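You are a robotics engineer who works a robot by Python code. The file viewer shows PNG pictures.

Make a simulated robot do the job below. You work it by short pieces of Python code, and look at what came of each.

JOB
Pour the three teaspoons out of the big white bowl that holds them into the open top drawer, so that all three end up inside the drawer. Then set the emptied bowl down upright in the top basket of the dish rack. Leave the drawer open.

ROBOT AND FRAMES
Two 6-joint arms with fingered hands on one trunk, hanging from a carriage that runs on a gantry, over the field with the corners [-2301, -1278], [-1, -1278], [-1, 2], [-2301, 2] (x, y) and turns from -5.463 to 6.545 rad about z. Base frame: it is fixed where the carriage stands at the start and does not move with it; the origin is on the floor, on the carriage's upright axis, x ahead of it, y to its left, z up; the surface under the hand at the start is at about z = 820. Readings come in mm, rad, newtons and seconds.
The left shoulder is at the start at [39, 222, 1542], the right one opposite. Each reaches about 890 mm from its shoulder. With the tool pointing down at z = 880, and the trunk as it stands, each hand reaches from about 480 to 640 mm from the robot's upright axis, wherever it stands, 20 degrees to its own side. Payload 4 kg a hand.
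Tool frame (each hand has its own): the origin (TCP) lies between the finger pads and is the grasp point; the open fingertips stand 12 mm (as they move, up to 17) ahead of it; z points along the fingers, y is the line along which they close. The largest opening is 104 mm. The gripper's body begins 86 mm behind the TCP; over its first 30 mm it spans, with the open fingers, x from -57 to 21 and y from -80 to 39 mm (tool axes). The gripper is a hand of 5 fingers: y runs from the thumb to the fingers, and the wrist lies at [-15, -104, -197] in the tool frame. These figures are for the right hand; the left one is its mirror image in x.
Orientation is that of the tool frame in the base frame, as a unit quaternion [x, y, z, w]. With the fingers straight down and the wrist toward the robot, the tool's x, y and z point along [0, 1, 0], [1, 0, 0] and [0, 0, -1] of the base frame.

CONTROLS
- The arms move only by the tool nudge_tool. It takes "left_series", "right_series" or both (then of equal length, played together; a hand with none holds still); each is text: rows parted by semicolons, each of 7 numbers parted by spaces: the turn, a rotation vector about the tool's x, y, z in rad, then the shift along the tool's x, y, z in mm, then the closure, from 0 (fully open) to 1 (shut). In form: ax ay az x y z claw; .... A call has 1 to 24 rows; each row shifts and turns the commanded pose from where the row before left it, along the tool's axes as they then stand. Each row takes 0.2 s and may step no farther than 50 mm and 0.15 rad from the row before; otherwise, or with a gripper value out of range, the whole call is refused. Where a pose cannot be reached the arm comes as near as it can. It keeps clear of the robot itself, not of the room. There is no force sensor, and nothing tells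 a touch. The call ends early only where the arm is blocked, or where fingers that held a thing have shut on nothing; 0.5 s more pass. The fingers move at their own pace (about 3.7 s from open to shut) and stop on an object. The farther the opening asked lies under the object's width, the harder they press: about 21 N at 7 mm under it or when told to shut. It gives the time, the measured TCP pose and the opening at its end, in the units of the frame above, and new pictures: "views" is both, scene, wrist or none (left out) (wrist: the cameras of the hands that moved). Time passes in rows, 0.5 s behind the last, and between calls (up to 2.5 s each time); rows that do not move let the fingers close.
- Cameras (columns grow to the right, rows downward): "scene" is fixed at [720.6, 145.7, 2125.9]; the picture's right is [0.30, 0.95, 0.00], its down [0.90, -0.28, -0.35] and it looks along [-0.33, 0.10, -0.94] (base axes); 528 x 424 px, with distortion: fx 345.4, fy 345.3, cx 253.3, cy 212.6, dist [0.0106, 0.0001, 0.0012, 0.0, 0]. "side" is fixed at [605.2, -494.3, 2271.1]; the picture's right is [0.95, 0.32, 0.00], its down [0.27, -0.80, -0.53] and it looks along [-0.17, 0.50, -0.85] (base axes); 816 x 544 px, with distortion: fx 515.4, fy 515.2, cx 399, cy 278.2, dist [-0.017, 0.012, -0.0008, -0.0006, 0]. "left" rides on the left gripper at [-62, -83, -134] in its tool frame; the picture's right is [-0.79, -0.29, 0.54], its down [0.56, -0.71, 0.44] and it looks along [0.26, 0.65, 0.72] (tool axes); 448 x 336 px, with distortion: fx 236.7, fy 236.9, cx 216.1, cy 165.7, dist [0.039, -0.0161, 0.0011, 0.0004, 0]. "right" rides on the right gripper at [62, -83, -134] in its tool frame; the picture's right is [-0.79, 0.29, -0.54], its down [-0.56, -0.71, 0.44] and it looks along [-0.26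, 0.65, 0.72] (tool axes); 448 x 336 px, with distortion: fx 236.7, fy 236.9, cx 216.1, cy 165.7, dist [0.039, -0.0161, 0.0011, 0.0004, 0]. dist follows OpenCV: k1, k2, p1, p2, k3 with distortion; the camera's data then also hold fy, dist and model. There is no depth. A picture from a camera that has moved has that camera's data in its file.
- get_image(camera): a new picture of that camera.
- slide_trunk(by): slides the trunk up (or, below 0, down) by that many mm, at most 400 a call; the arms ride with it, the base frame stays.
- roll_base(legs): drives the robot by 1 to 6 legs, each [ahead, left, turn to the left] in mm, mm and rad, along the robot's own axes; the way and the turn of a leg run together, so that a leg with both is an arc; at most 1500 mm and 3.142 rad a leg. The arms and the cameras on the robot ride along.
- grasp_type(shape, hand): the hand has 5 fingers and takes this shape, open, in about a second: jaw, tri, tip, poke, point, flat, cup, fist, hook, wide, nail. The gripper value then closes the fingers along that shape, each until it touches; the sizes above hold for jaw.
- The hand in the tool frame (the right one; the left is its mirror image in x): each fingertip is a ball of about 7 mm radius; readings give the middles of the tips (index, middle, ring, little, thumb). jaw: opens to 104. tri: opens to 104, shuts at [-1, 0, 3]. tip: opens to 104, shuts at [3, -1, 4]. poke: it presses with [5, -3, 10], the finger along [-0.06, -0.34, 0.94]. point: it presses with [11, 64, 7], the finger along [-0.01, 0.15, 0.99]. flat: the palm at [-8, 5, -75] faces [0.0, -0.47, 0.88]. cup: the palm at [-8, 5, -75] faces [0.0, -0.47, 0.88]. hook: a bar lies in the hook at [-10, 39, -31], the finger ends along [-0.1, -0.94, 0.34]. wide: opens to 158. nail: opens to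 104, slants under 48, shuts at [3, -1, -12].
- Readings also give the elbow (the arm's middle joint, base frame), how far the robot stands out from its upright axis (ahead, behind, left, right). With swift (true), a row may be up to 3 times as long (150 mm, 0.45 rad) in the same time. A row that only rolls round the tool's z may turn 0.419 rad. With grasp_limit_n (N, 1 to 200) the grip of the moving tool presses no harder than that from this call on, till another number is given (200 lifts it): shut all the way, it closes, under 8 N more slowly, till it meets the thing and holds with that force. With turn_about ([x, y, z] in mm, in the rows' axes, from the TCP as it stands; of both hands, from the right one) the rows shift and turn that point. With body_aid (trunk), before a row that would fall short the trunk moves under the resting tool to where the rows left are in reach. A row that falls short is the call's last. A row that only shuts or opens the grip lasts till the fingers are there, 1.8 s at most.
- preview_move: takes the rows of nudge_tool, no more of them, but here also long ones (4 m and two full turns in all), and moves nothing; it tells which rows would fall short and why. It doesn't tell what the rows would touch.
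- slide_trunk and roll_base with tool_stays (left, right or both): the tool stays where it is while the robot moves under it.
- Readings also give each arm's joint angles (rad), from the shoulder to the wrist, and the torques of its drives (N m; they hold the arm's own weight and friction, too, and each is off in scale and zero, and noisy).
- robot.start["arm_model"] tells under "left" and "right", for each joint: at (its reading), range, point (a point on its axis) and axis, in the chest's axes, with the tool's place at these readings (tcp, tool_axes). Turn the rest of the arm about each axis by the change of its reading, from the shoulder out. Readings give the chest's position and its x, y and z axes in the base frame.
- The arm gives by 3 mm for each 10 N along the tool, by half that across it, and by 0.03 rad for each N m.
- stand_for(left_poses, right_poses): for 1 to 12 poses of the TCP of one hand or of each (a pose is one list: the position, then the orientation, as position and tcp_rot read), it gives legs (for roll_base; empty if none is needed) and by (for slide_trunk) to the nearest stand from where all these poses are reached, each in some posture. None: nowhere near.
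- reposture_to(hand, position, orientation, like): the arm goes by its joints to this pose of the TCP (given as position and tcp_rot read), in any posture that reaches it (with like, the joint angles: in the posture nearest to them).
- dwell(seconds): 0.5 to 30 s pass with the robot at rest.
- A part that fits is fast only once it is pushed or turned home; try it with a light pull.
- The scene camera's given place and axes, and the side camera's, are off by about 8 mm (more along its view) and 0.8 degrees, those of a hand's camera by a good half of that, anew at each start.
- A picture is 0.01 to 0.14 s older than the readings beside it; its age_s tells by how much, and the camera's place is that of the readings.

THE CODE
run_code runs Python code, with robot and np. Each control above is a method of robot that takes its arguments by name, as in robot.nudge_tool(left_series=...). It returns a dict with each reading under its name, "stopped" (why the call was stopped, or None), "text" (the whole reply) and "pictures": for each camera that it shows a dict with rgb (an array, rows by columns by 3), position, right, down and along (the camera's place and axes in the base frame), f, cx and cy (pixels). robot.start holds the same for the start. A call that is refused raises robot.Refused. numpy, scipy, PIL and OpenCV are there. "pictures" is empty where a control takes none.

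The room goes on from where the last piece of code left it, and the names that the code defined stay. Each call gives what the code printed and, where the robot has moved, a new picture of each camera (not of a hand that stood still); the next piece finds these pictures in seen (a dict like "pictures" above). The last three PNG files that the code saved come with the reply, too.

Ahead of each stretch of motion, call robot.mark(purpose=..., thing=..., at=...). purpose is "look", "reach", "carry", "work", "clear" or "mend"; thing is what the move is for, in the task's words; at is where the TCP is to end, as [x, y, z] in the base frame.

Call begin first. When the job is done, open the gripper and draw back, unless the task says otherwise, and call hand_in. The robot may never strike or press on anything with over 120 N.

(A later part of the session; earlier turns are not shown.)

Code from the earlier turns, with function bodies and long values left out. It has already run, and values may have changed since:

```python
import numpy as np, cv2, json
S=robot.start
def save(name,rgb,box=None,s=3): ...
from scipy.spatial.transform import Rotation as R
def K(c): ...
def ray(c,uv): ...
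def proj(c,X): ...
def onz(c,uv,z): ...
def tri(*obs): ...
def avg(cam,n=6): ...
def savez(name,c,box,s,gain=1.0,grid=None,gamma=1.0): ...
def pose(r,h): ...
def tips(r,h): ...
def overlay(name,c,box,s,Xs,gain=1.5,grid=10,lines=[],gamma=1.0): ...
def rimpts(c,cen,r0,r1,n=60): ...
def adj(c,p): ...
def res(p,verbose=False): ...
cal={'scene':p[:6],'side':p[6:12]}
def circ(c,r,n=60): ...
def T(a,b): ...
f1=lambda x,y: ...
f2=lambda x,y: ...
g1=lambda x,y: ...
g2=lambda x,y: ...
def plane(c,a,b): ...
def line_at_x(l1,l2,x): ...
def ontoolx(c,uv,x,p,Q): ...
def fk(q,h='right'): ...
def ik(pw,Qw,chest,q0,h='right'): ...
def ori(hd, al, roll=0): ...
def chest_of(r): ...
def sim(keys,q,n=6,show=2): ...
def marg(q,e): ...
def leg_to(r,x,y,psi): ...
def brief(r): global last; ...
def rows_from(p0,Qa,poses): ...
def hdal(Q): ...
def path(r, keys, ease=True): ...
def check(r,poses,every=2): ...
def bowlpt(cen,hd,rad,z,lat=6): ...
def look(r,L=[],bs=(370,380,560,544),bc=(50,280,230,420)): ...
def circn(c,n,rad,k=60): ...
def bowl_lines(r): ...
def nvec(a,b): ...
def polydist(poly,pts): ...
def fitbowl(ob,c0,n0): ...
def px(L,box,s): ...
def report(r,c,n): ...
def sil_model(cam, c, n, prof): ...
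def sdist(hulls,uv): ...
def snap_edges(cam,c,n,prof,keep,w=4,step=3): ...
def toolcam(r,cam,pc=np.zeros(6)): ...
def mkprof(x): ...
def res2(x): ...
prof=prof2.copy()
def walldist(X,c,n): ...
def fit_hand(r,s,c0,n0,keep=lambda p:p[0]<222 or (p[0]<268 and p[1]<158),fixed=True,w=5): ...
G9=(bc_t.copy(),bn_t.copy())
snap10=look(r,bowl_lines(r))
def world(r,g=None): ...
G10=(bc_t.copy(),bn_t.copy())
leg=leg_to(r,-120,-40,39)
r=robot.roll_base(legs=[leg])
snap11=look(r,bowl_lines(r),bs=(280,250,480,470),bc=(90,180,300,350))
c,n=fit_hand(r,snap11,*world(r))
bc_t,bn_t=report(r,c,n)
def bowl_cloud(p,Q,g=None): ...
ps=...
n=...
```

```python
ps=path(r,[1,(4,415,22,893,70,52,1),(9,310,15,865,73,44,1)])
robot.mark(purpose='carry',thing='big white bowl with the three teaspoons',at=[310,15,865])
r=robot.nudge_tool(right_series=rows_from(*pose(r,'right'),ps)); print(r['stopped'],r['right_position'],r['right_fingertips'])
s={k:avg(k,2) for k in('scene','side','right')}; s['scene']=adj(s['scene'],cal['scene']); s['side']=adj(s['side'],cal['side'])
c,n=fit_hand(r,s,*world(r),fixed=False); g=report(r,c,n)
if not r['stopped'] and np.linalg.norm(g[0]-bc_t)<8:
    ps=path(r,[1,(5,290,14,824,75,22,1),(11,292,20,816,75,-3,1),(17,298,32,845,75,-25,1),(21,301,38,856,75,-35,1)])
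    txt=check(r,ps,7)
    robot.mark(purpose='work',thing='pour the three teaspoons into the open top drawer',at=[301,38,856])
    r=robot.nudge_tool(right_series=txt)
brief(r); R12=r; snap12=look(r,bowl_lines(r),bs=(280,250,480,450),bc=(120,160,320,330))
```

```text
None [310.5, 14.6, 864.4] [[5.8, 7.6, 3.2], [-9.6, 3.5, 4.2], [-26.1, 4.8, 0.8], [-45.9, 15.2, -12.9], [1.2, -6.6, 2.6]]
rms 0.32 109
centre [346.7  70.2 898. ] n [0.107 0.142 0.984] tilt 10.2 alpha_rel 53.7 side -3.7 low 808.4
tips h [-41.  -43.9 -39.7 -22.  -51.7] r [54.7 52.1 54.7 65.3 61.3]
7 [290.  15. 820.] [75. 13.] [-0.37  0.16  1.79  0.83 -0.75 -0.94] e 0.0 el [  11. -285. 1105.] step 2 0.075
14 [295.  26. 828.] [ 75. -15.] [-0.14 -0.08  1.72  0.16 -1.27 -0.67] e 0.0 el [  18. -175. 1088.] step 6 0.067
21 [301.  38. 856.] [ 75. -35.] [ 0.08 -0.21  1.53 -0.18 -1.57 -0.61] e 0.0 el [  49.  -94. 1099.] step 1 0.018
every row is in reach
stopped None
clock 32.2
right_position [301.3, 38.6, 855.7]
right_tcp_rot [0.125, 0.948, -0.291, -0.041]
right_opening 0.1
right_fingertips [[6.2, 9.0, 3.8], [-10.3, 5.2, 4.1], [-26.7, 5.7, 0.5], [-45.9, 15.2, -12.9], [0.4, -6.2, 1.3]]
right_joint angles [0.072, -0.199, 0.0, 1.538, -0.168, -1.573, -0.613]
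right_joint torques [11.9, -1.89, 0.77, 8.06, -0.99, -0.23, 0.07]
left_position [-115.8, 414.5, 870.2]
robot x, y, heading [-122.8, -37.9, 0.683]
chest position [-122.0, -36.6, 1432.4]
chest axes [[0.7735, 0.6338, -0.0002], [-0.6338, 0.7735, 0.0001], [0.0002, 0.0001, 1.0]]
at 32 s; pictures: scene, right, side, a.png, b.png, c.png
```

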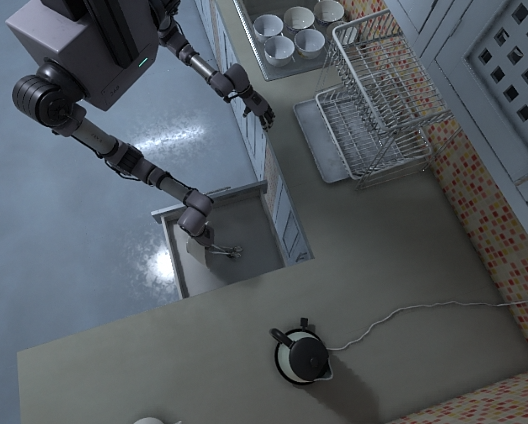

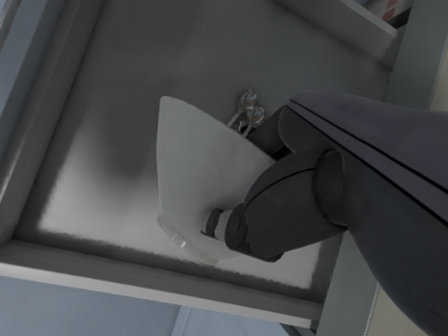

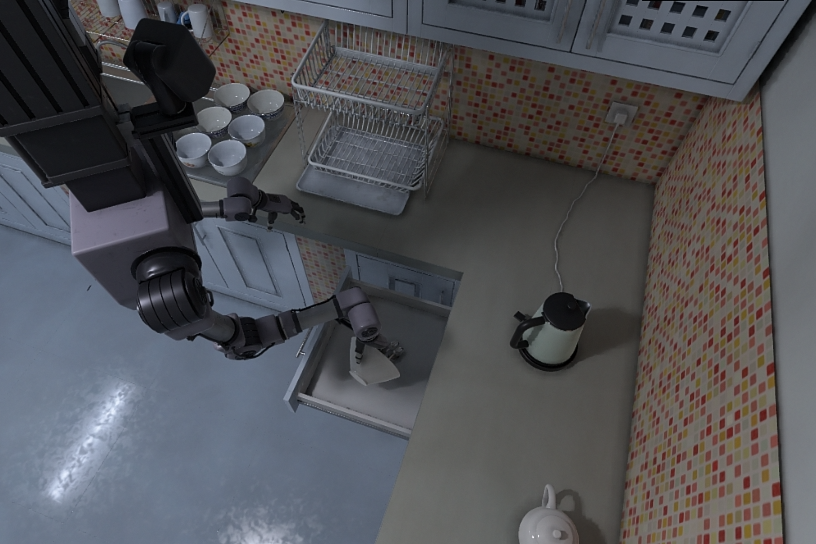

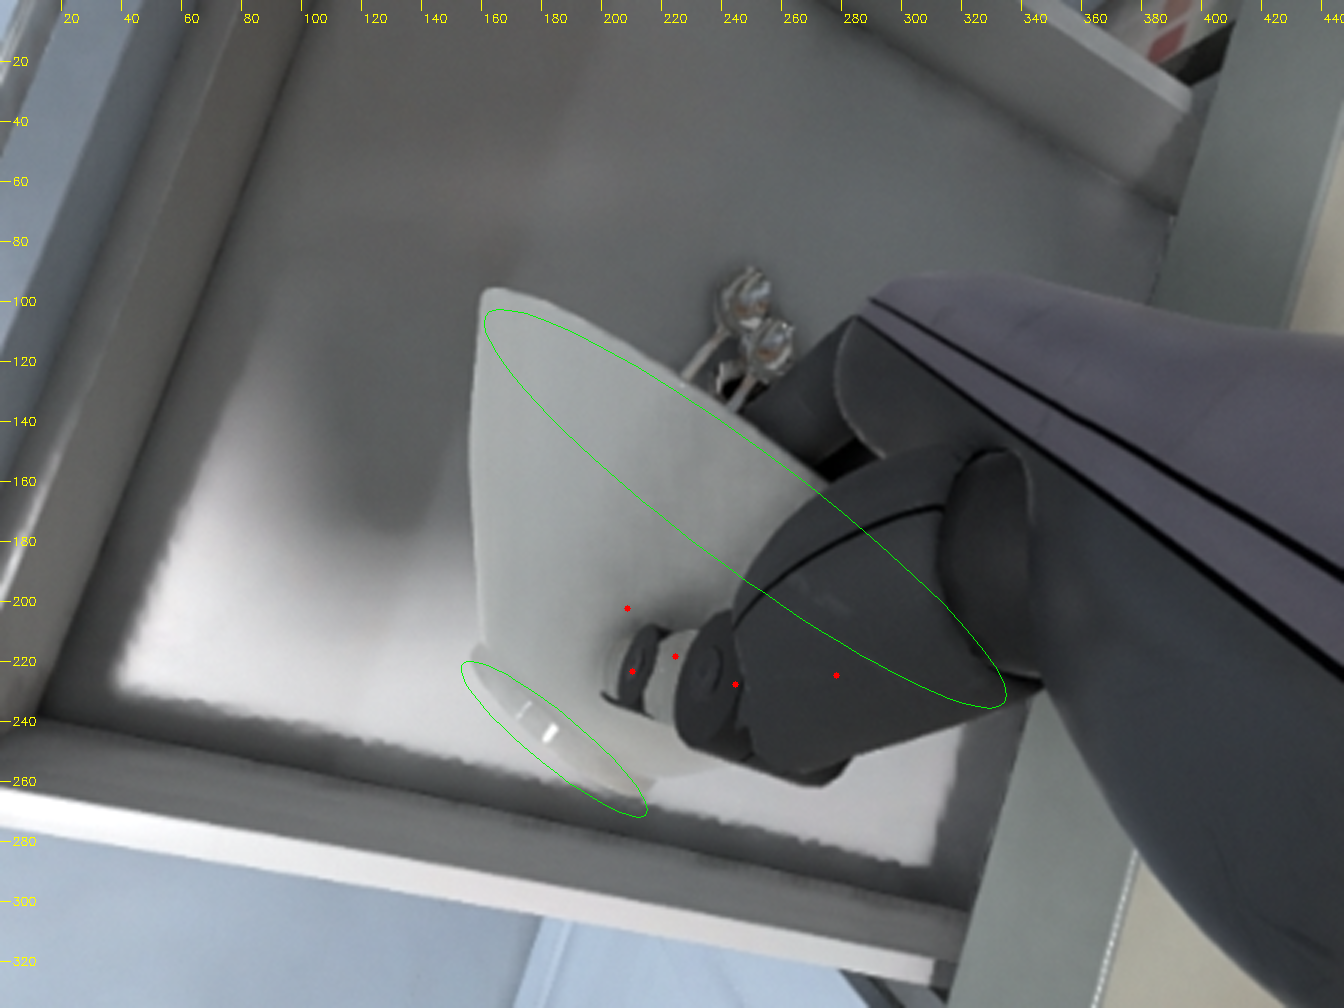

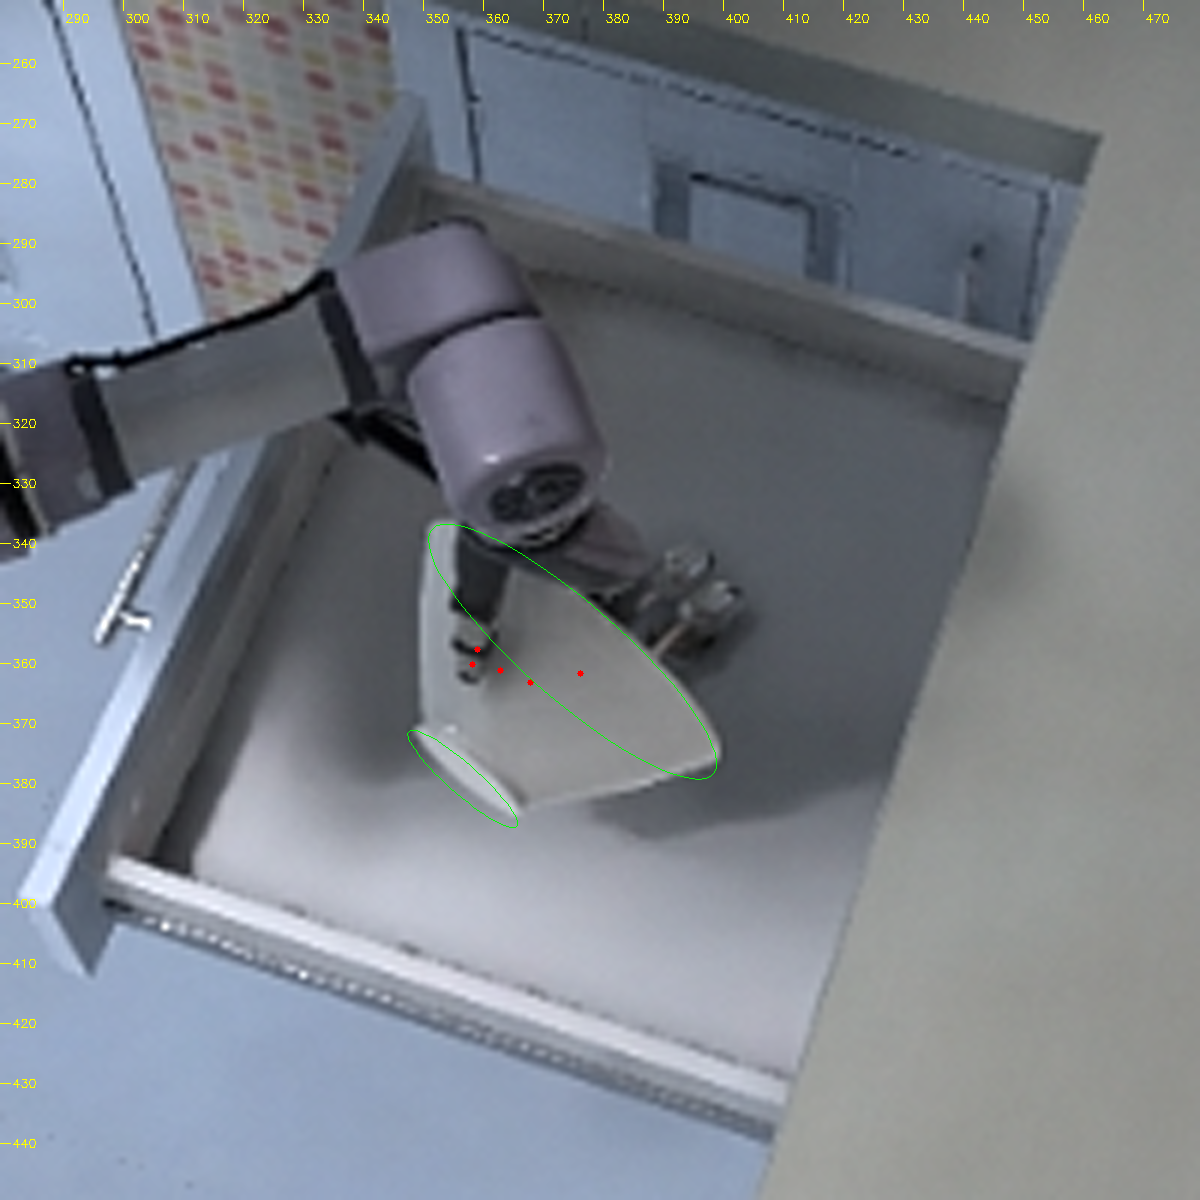

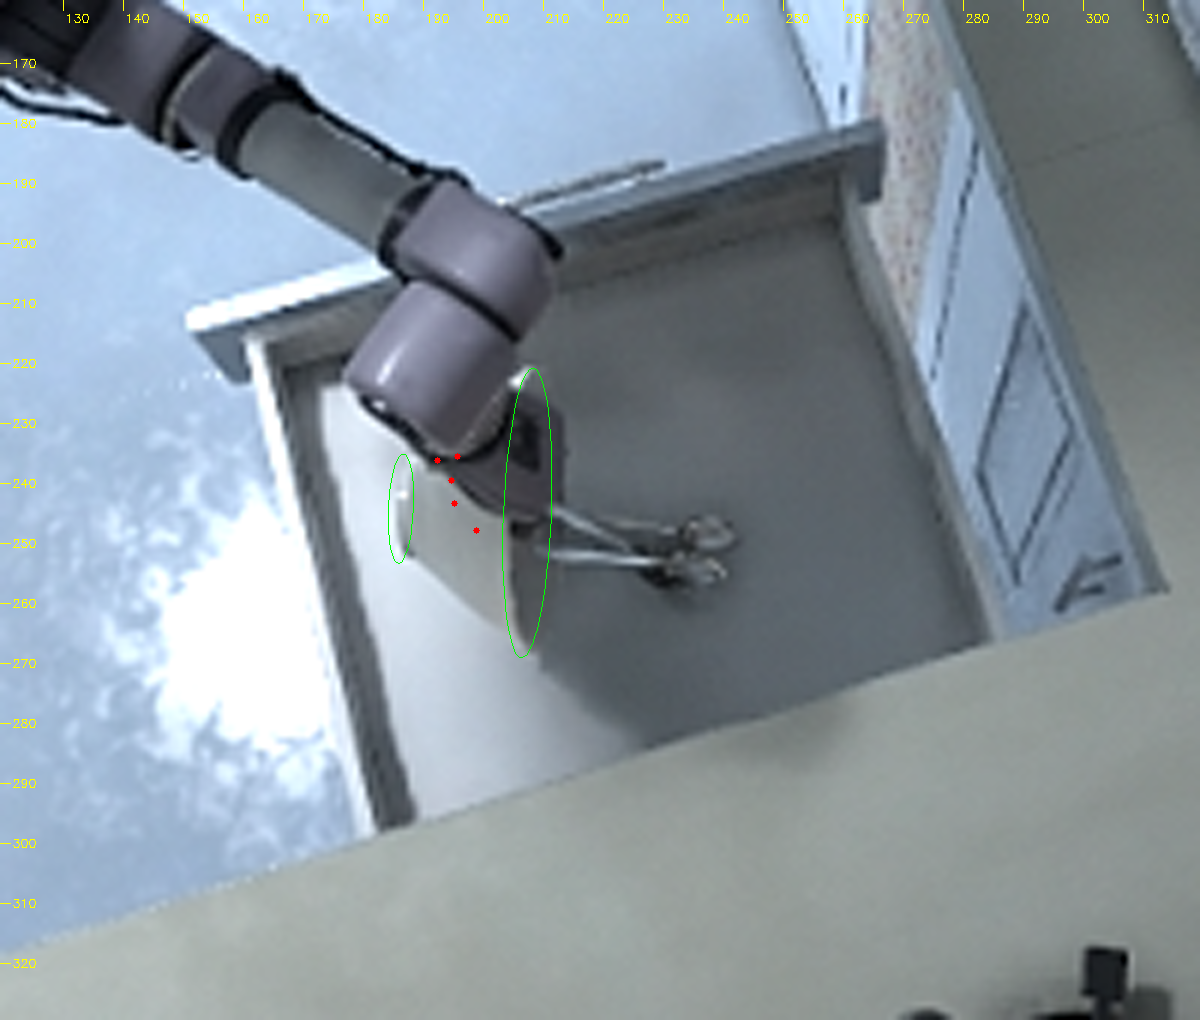

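```python
ps=path(r,[1,(6,297,27,861,75,-49,1)])
txt=check(r,ps,6)
r=robot.nudge_tool(right_series=txt); brief(r)
R13=r; snap13=look(r,[],bs=(320,300,440,420),bc=(160,200,280,300))
savez('c.png',snap13['scene'],(170,210,270,290),10,2,10)
```

```text
6 [297.  27. 861.] [ 75. -49.] [ 0.18 -0.23  1.33 -0.34 -1.69 -0.57] e 0.0 el [  68.  -66. 1108.] step 1 0.019
right hand would fall short: row 3, 4 (row 3: the arm would meet the robot's body; short by 3.0 mm and 0.07 rad; the last pose is in reach with the trunk moved by 100.0 mm; with body_aid the robot looks for a place from which the rows are in reach)
stopped None
clock 32.9
right_position [301.3, 38.5, 855.6]
right_tcp_rot [0.125, 0.948, -0.29, -0.041]
right_opening 0.1
right_fingertips [[6.2, 9.0, 3.8], [-10.3, 5.2, 4.1], [-26.7, 5.7, 0.5], [-45.9, 15.2, -12.9], [0.4, -6.2, 1.3]]
right_joint angles [0.072, -0.199, 0.0, 1.538, -0.168, -1.573, -0.613]
right_joint torques [11.18, -2.24, 0.99, 7.37, -1.11, -0.29, 0.07]
left_position [-115.9, 414.5, 870.2]
robot x, y, heading [-122.8, -37.9, 0.683]
chest position [-122.1, -36.6, 1432.4]
chest axes [[0.7735, 0.6338, -0.0002], [-0.6338, 0.7735, 0.0001], [0.0003, 0.0001, 1.0]]
at 33 s; pictures: scene, side, a.png, b.png, c.png
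```

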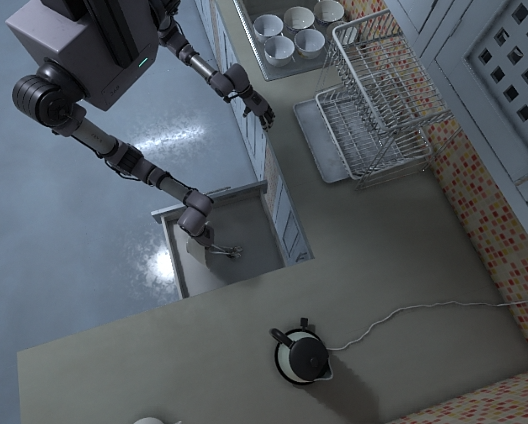

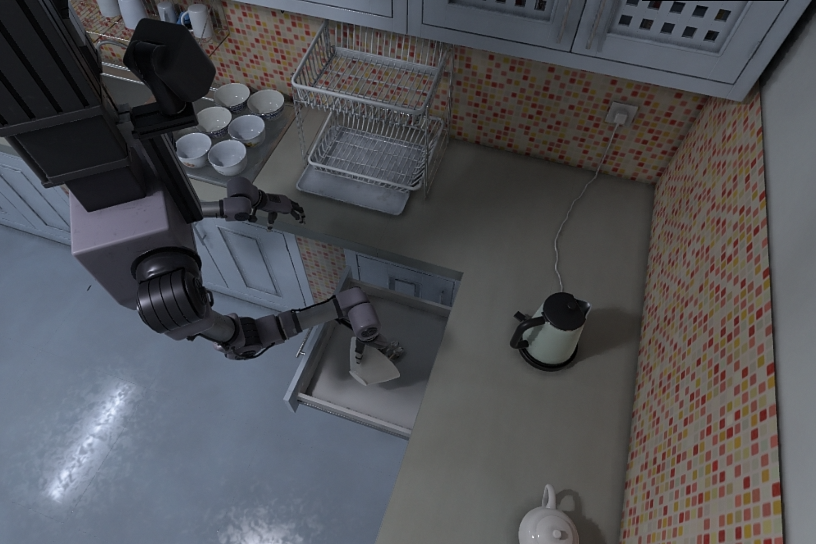

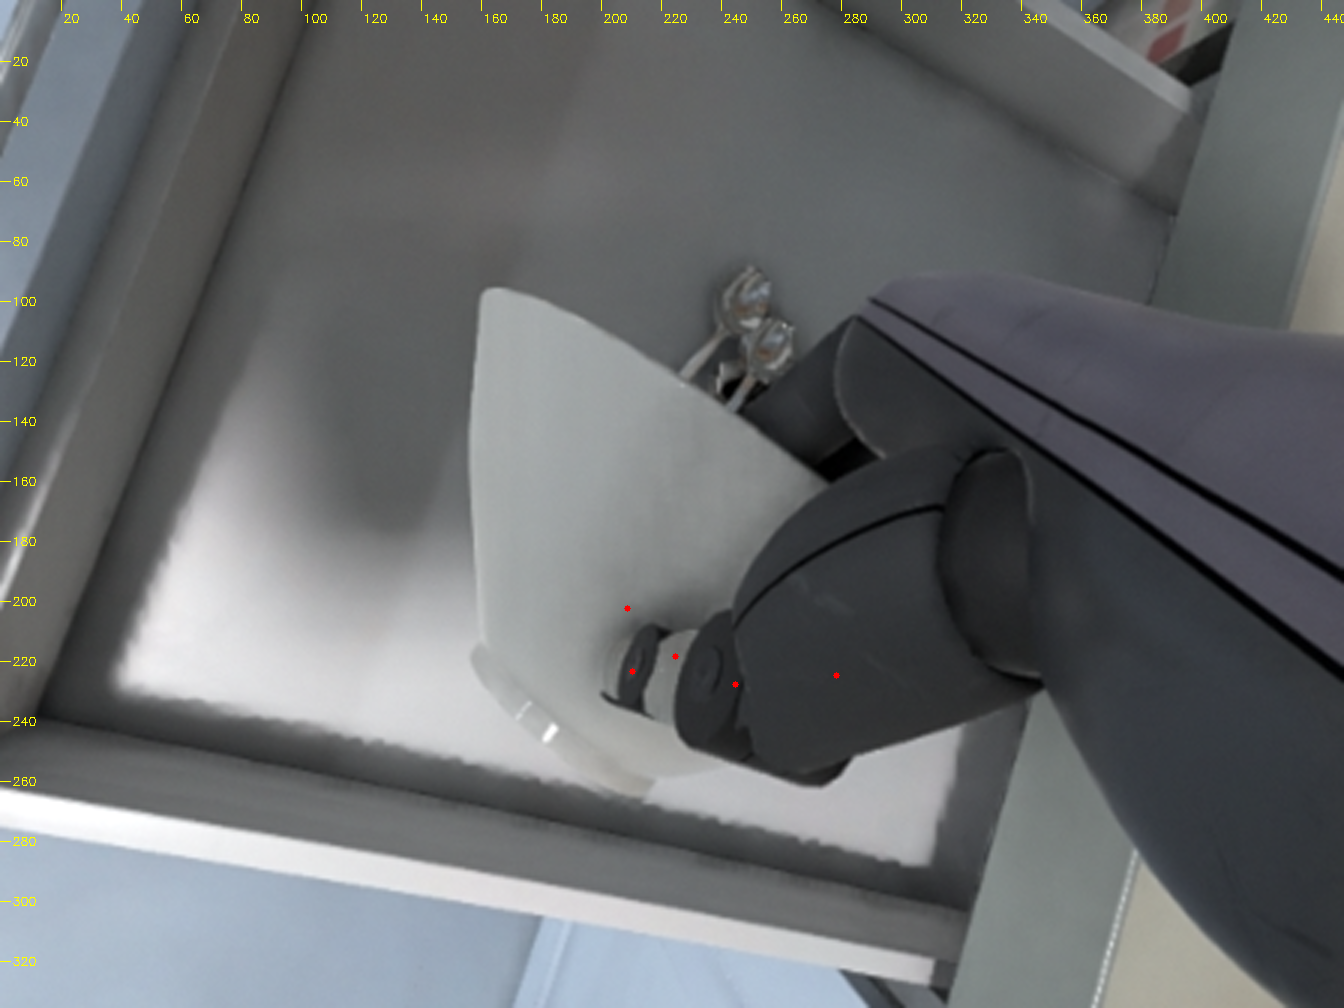

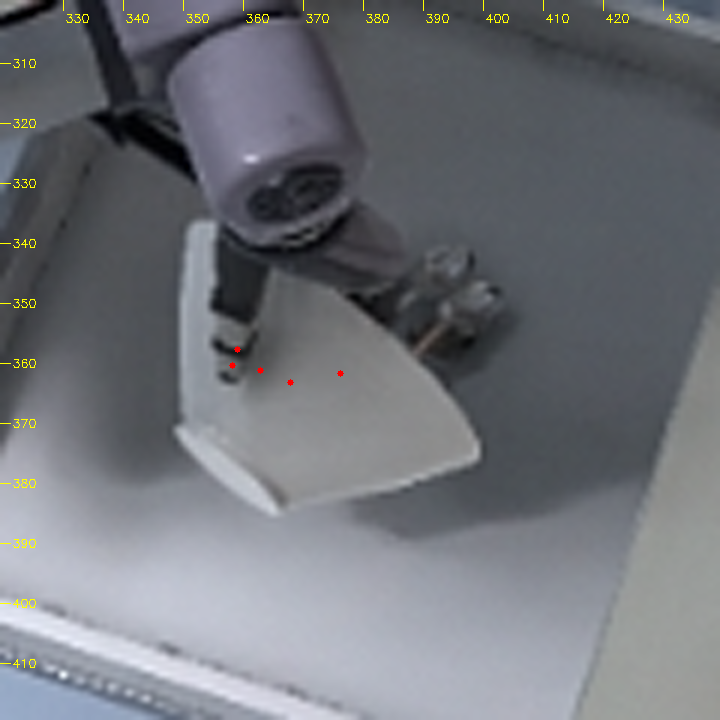

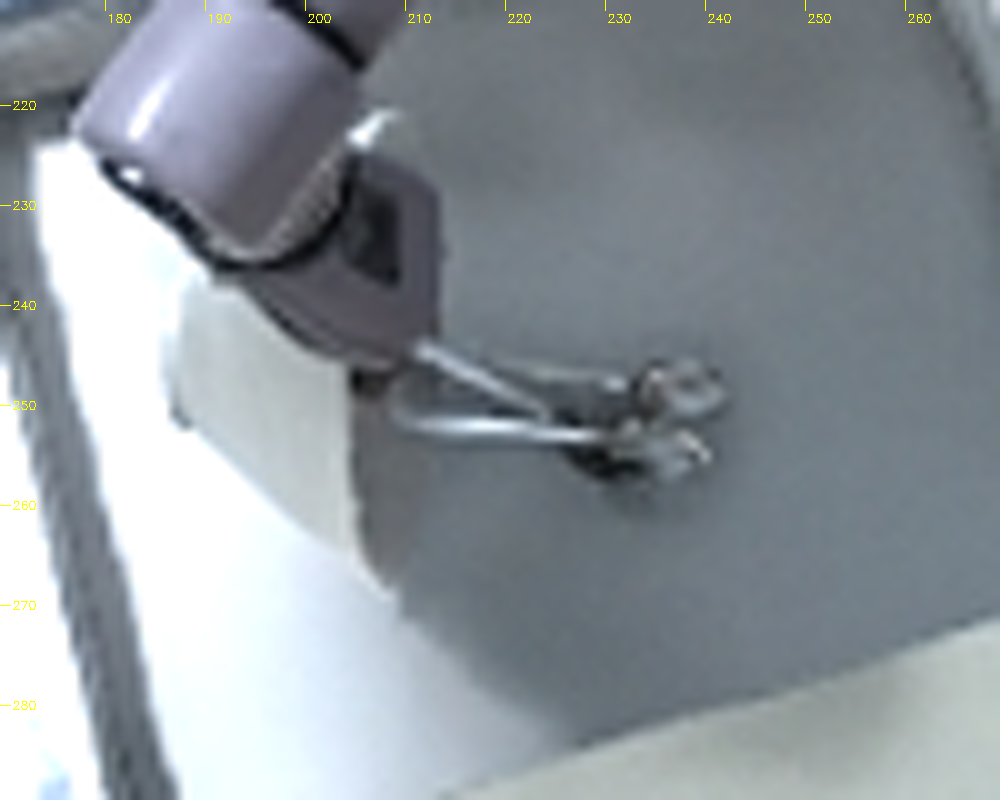

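```python
print(r['text'][-500:]); print([k for k in r.keys() if k not in S])
c,n=fit_hand(r,snap13,*world(r),fixed=False,w=7,keep=lambda p:p[0]<165 or (p[0]<268 and p[1]<158)); g13=report(r,c,n)
ps=path(r,[1,(7,294,-16,872,75,-39,1)])
txt=check(r,ps,1)
X,n=bowl_cloud(*ps[-1][:2]); print(X.min(0),X[X[:,1]<-40][:,2].min())
```

```text
]
right_elbow: [49.3, -94.6, 1096.1]
right hand out of reach, approached as far as the arm can: row 3 (row 3: the arm would meet the robot's body; short by 4.0 mm and 0.07 rad)
right joints allow a turn about the tool's z of: [0.0, -1.571]
trunk travel left (down, up): [-605.0, 195.0]
robot x, y, heading: [-122.8, -37.9, 0.683]
stands out: [467.0, 189.0, 408.0, 288.0]
chest position: [-122.1, -36.6, 1432.4]
chest axes: [[0.7735, 0.6338, -0.0002], [-0.6338, 0.7735, 0.0001], [0.0003, 0.0001, 1.0]]
['right hand out of reach, approached as far as the arm can', "right joints allow a turn about the tool's z of"]
rms 0.32 77
centre [329.2  83.6 794. ] n [0.31  0.948 0.071] tilt 85.9 alpha_rel 51.8 side -2.9 low 699.5
tips h [-42.6 -44.9 -41.4 -24.7 -52.7] r [59.8 58.7 62.5 73.  69.1]
1 [301.  35. 857.] [ 75. -34.] [ 0.06 -0.2   1.54 -0.17 -1.57 -0.62] e 0.0 el [  47.  -98. 1098.] step 3 0.007
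2 [300.  28. 859.] [ 75. -35.] [ 0.05 -0.19  1.56 -0.17 -1.59 -0.62] e 0.0 el [  46. -102. 1097.] step 8 0.012
3 [298.  17. 862.] [ 75. -36.] [ 0.04 -0.18  1.59 -0.17 -1.62 -0.62] e 0.0 el [  45. -108. 1095.] step 11 0.017
4 [297.   5. 866.] [ 75. -37.] [ 0.02 -0.17  1.62 -0.17 -1.64 -0.63] e 0.0 el [  43. -114. 1094.] step 12 0.018
5 [295.  -5. 869.] [ 75. -38.] [ 0.01 -0.16  1.64 -0.17 -1.67 -0.63] e 0.0 el [  42. -120. 1093.] step 11 0.017
6 [294. -13. 871.] [ 75. -39.] [ 0.   -0.15  1.66 -0.17 -1.68 -0.64] e 0.0 el [  41. -124. 1092.] step 8 0.012
7 [294. -16. 872.] [ 75. -39.] [-0.   -0.15  1.66 -0.17 -1.69 -0.64] e 0.0 el [  41. -126. 1092.] step 3 0.005
every row is in reach
[233.96146756 -73.53729948 716.63996632] 758.6442153961723
at 33 s; pictures: scene, side
```

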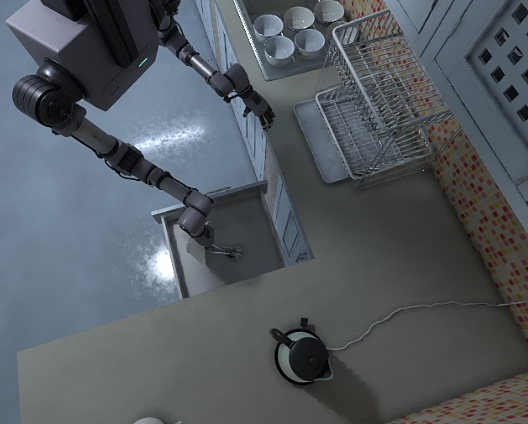

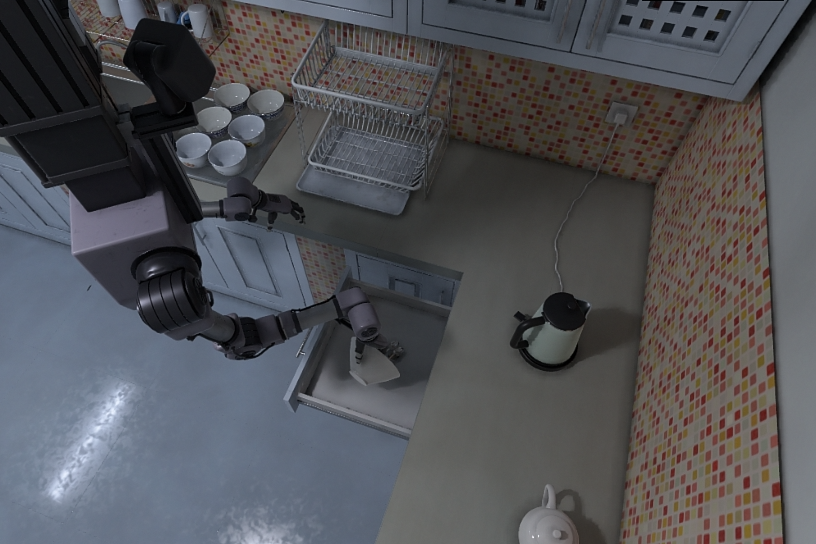

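```python
robot.mark(purpose='work',thing='pour the three teaspoons into the open top drawer',at=[294,-16,872])
r=robot.nudge_tool(right_series=txt); brief(r); print([k for k in r.keys() if k not in S])
R14=r; snap14=look(r,[],bs=(320,300,440,420),bc=(160,200,280,300))
savez('c.png',snap14['scene'],(160,210,260,290),10,2,10)
c,n=fit_hand(r,snap14,*world(r,g13),fixed=False,w=5,keep=lambda p:p[0]<200 or (p[0]<268 and p[1]<158)); g14=report(r,c,n)
```

```text
stopped None
clock 35.2
right_position [294.3, -16.1, 873.2]
right_tcp_rot [0.125, 0.935, -0.33, -0.043]
right_opening 0.2
right_fingertips [[6.2, 9.0, 3.8], [-10.3, 5.2, 4.1], [-25.8, 6.5, 0.2], [-45.9, 15.2, -12.9], [0.4, -6.2, 1.3]]
right_joint angles [-0.002, -0.148, 0.0, 1.669, -0.171, -1.691, -0.637]
right_joint torques [9.13, -1.01, 1.03, 7.38, -1.16, -0.42, 0.09]
left_position [-115.8, 414.5, 870.2]
robot x, y, heading [-122.8, -37.9, 0.683]
chest position [-122.0, -36.6, 1432.4]
chest axes [[0.7735, 0.6338, -0.0002], [-0.6338, 0.7735, 0.0001], [0.0002, 0.0, 1.0]]
["right joints allow a turn about the tool's z of"]
rms 0.44 94
centre [322.3  22.8 815.2] n [0.318 0.948 0.005] tilt 89.7 alpha_rel 50.9 side -3.4 low 720.5
tips h [-41.3 -43.5 -39.1 -22.9 -51.2] r [53.7 51.9 55.2 66.2 62.7]
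at 35 s; pictures: scene, right, side, a.png, b.png, c.png
```

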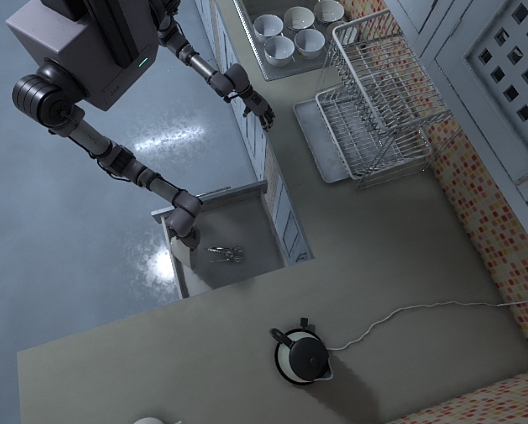

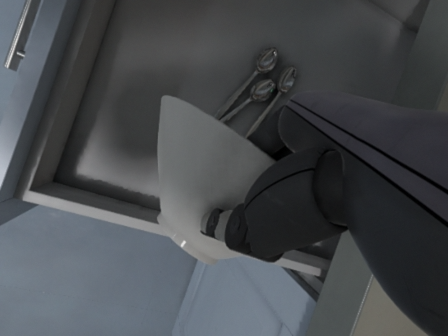

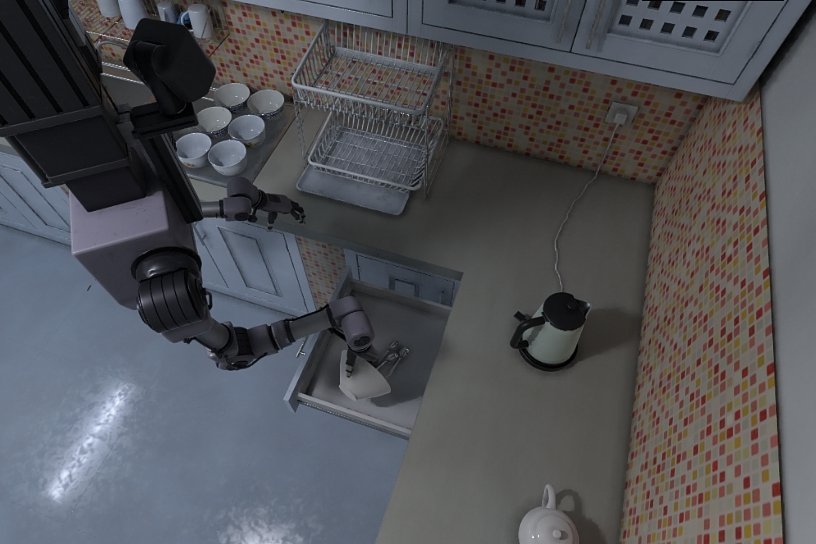

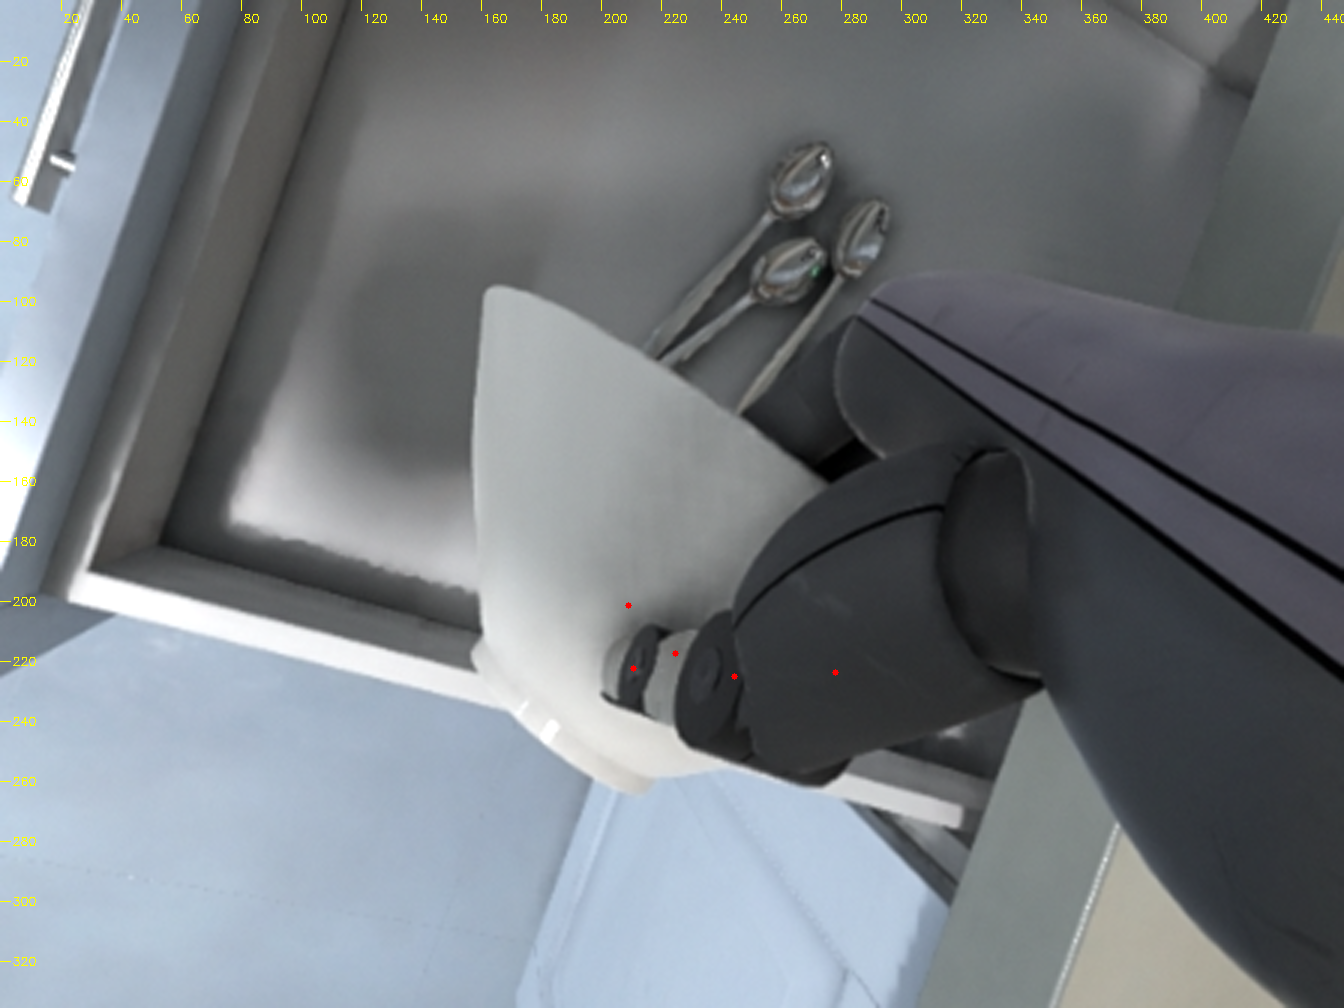

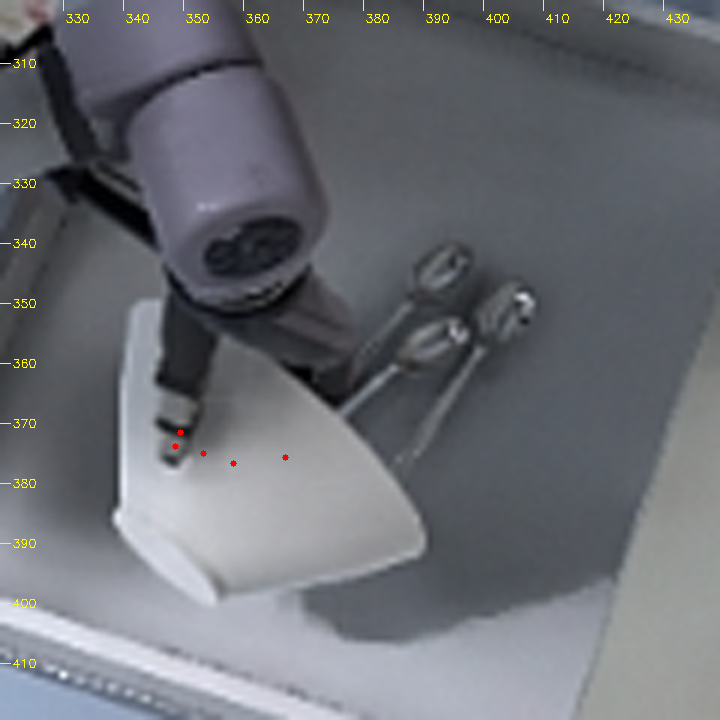

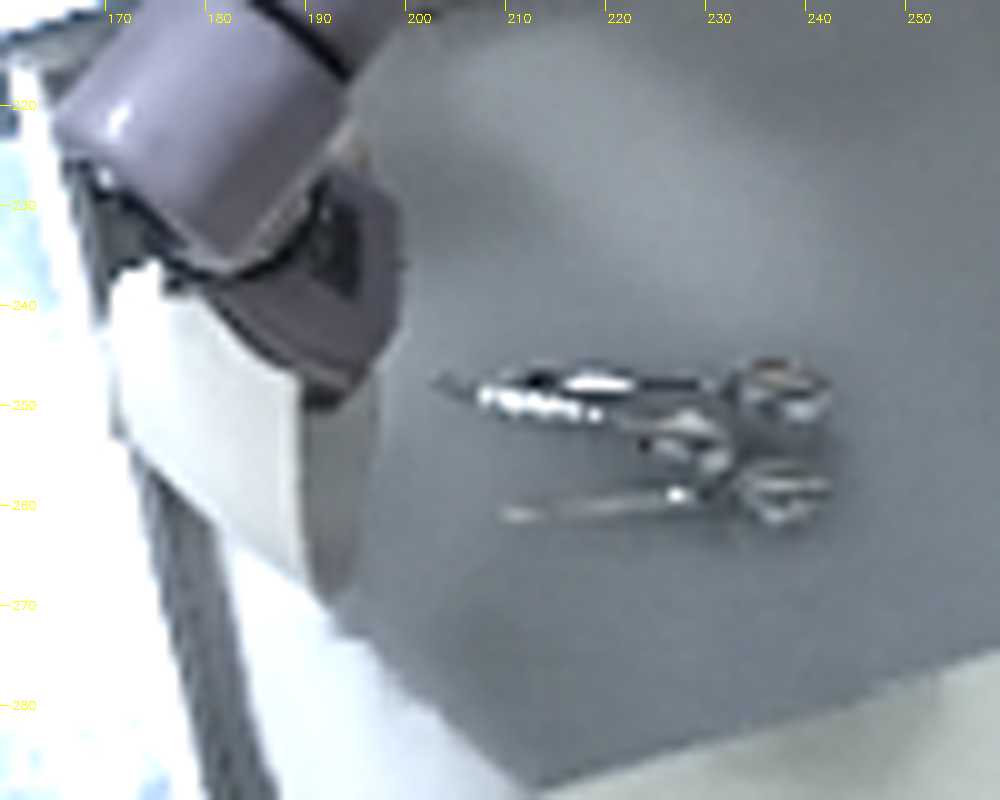

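```python
scA=adj(avg('scene',8),cal['scene']); sdA=adj(avg('side',8),cal['side'])
def rect(x0,x1,y0,y1,z): return np.array([(x0,y0,z),(x1,y0,z),(x1,y1,z),(x0,y1,z),(x0,y0,z)],float)
L=[rect(-163,268,705,1040,1218),rect(-147,252,735,1010,1133),circ([70,900,1133],33)]
overlay('a.png',scA,(315,0,470,150),8,[],1.6,10,L)
overlay('b.png',sdA,(282,10,462,135),8,[],1.6,10,L)
```

```text
at 35 s; pictures: a.png, b.png
```

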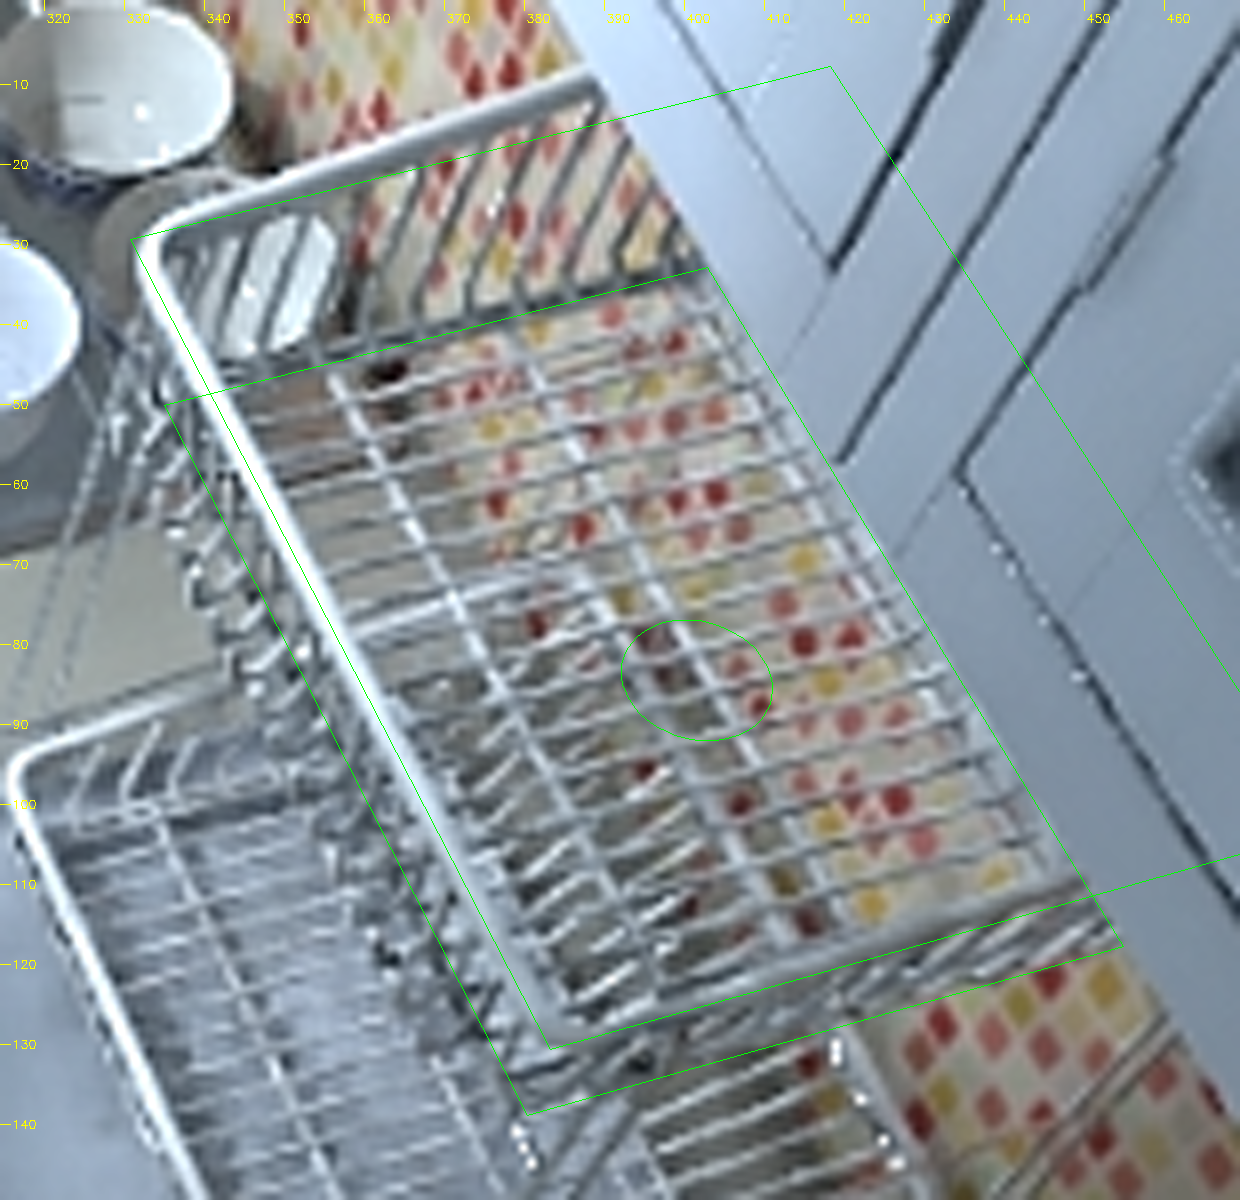

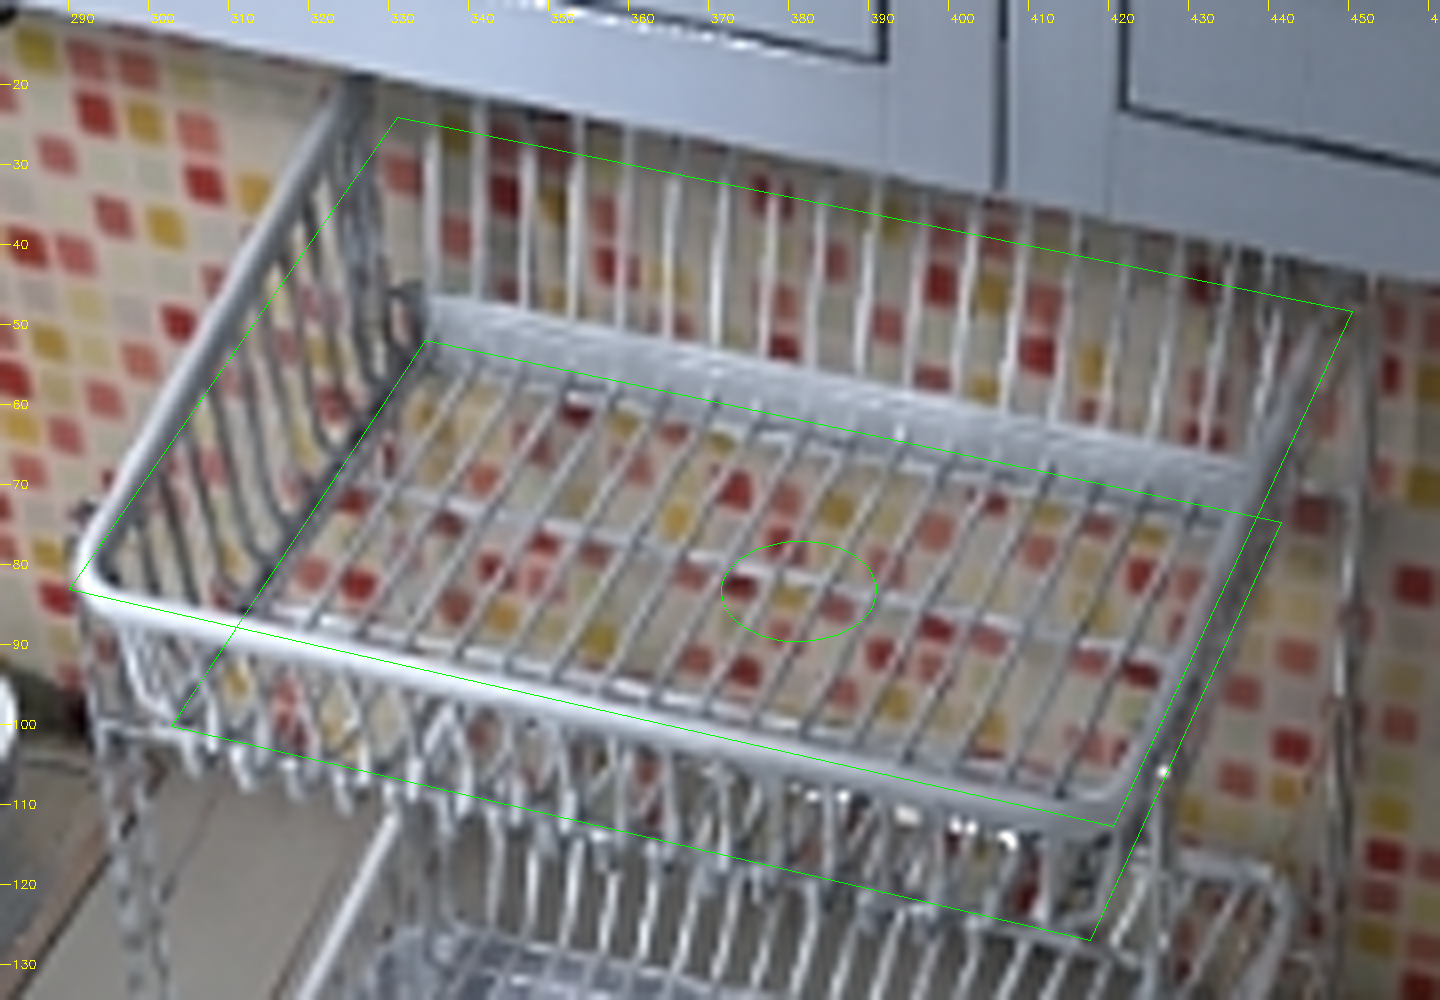

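```python
ps=path(r,[1,(4,300,-8,915,72,-25,1),(11,370,80,1100,58,18,1),(19,478,198,1308,40,50,1)])
txt=check(r,ps,2)
for i,(p_,Q_,_) in enumerate(ps[:10]):
    X,n=bowl_cloud(p_,Q_); print(i+1,X.min(0).round(),X.max(0).round())
q=ik(*ps[-1][:2],chest_of(r),[.4,0,0,2.1,0,-1,0])[0]
s3=(-3,-3,1432,100)
sim([('a',478,198,1308,40,50,-122,-37,1432,39.3),('b',85,640,1308,100,50,*s3),('c',70,760,1295,100,45,*s3),('d',56,850,1205,100,36,*s3),('e',56,833,1176,100,27,*s3),('f',62,795,1245,100,27,*s3),('g',85,640,1300,100,35,*s3)][1:],q,2,1)
```

```text
2 [296. -14. 887.] [ 74. -34.] [-0.04 -0.13  1.77 -0.1  -1.69 -0.62] e 0.0 el [  36. -139. 1090.] step 10 0.061
4 [300.  -8. 915.] [ 72. -25.] [-0.09 -0.08  1.95  0.03 -1.68 -0.58] e 0.0 el [  31. -163. 1088.] step 15 0.082
6 [312.   7. 956.] [ 69. -14.] [-0.13 -0.02  2.12  0.18 -1.63 -0.48] e 0.0 el [  35. -188. 1087.] step 26 0.109
8 [ 333.   34. 1012.] [65. -1.] [-0.14  0.04  2.26  0.29 -1.53 -0.35] e 0.0 el [  46. -207. 1088.] step 35 0.127
10 [ 358.   66. 1072.] [60. 13.] [-0.11  0.05  2.35  0.31 -1.4  -0.25] e 0.0 el [  56. -202. 1087.] step 36 0.117
12 [ 383.   95. 1129.] [56. 23.] [-0.03 -0.02  2.37  0.25 -1.32 -0.22] e 0.0 el [  62. -167. 1087.] step 35 0.098
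14 [ 418.  133. 1197.] [50. 34.] [ 0.12 -0.15  2.34  0.11 -1.25 -0.23] e 0.0 el [  71. -100. 1098.] step 44 0.107
16 [ 452.  170. 1261.] [44. 43.] [ 0.27 -0.27  2.25 -0.04 -1.12 -0.25] e 0.0 el [  81.  -38. 1121.] step 39 0.09
18 [ 475.  194. 1302.] [41. 49.] [ 0.36 -0.33  2.16 -0.14 -1.01 -0.23] e 0.0 el [  90.   -5. 1139.] step 21 0.048
right hand would fall short: row 15, 16, 17, 18, 19 (row 15: the arm would meet the robot's body; short by 11.0 mm and 0.017 rad; the last pose is in reach with the trunk moved by -150.0 mm; with body_aid the robot looks for a place from which the rows are in reach)
1 [236. -72. 723.] [414.  52. 912.]
2 [239. -67. 735.] [416.  57. 924.]
3 [243. -61. 753.] [419.  66. 941.]
4 [248. -54. 773.] [423.  77. 959.]
5 [255. -45. 797.] [429.  90. 979.]
6 [265. -31. 829.] [ 439.  110. 1006.]
7 [279. -14. 868.] [ 451.  132. 1035.]
8 [294.   5. 910.] [ 466.  156. 1067.]
9 [309.  25. 947.] [ 482.  178. 1099.]
10 [324.  38. 980.] [ 498.  199. 1129.]
c 2 [ 0.66 -0.18  1.62 -0.18 -0.85 -0.01] e 0.0 el [ 107.  292. 1183.] wr [ 122.  553. 1361.] cap [  23.  535. 1362.]
d 2 [ 0.88 -0.12  0.97 -0.2  -0.59  0.12] e 0.0 el [ 121.  347. 1238.] wr [ 106.  655. 1303.] cap [   8.  635. 1292.]
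e 2 [ 0.89 -0.12  0.97 -0.18 -0.75  0.1 ] e 0.0 el [ 119.  347. 1240.] wr [ 102.  656. 1304.] cap [   5.  634. 1295.]
f 2 [ 0.85 -0.15  1.29 -0.17 -1.03  0.05] e 0.0 el [ 112.  337. 1229.] wr [ 108.  618. 1373.] cap [  10.  598. 1369.]
g 2 [ 0.54 -0.32  2.06 -0.25 -1.32 -0.15] e 0.0 el [  69.  247. 1167.] wr [ 134.  447. 1402.] cap [  36.  434. 1416.]
at 35 s; pictures: scene, side
```

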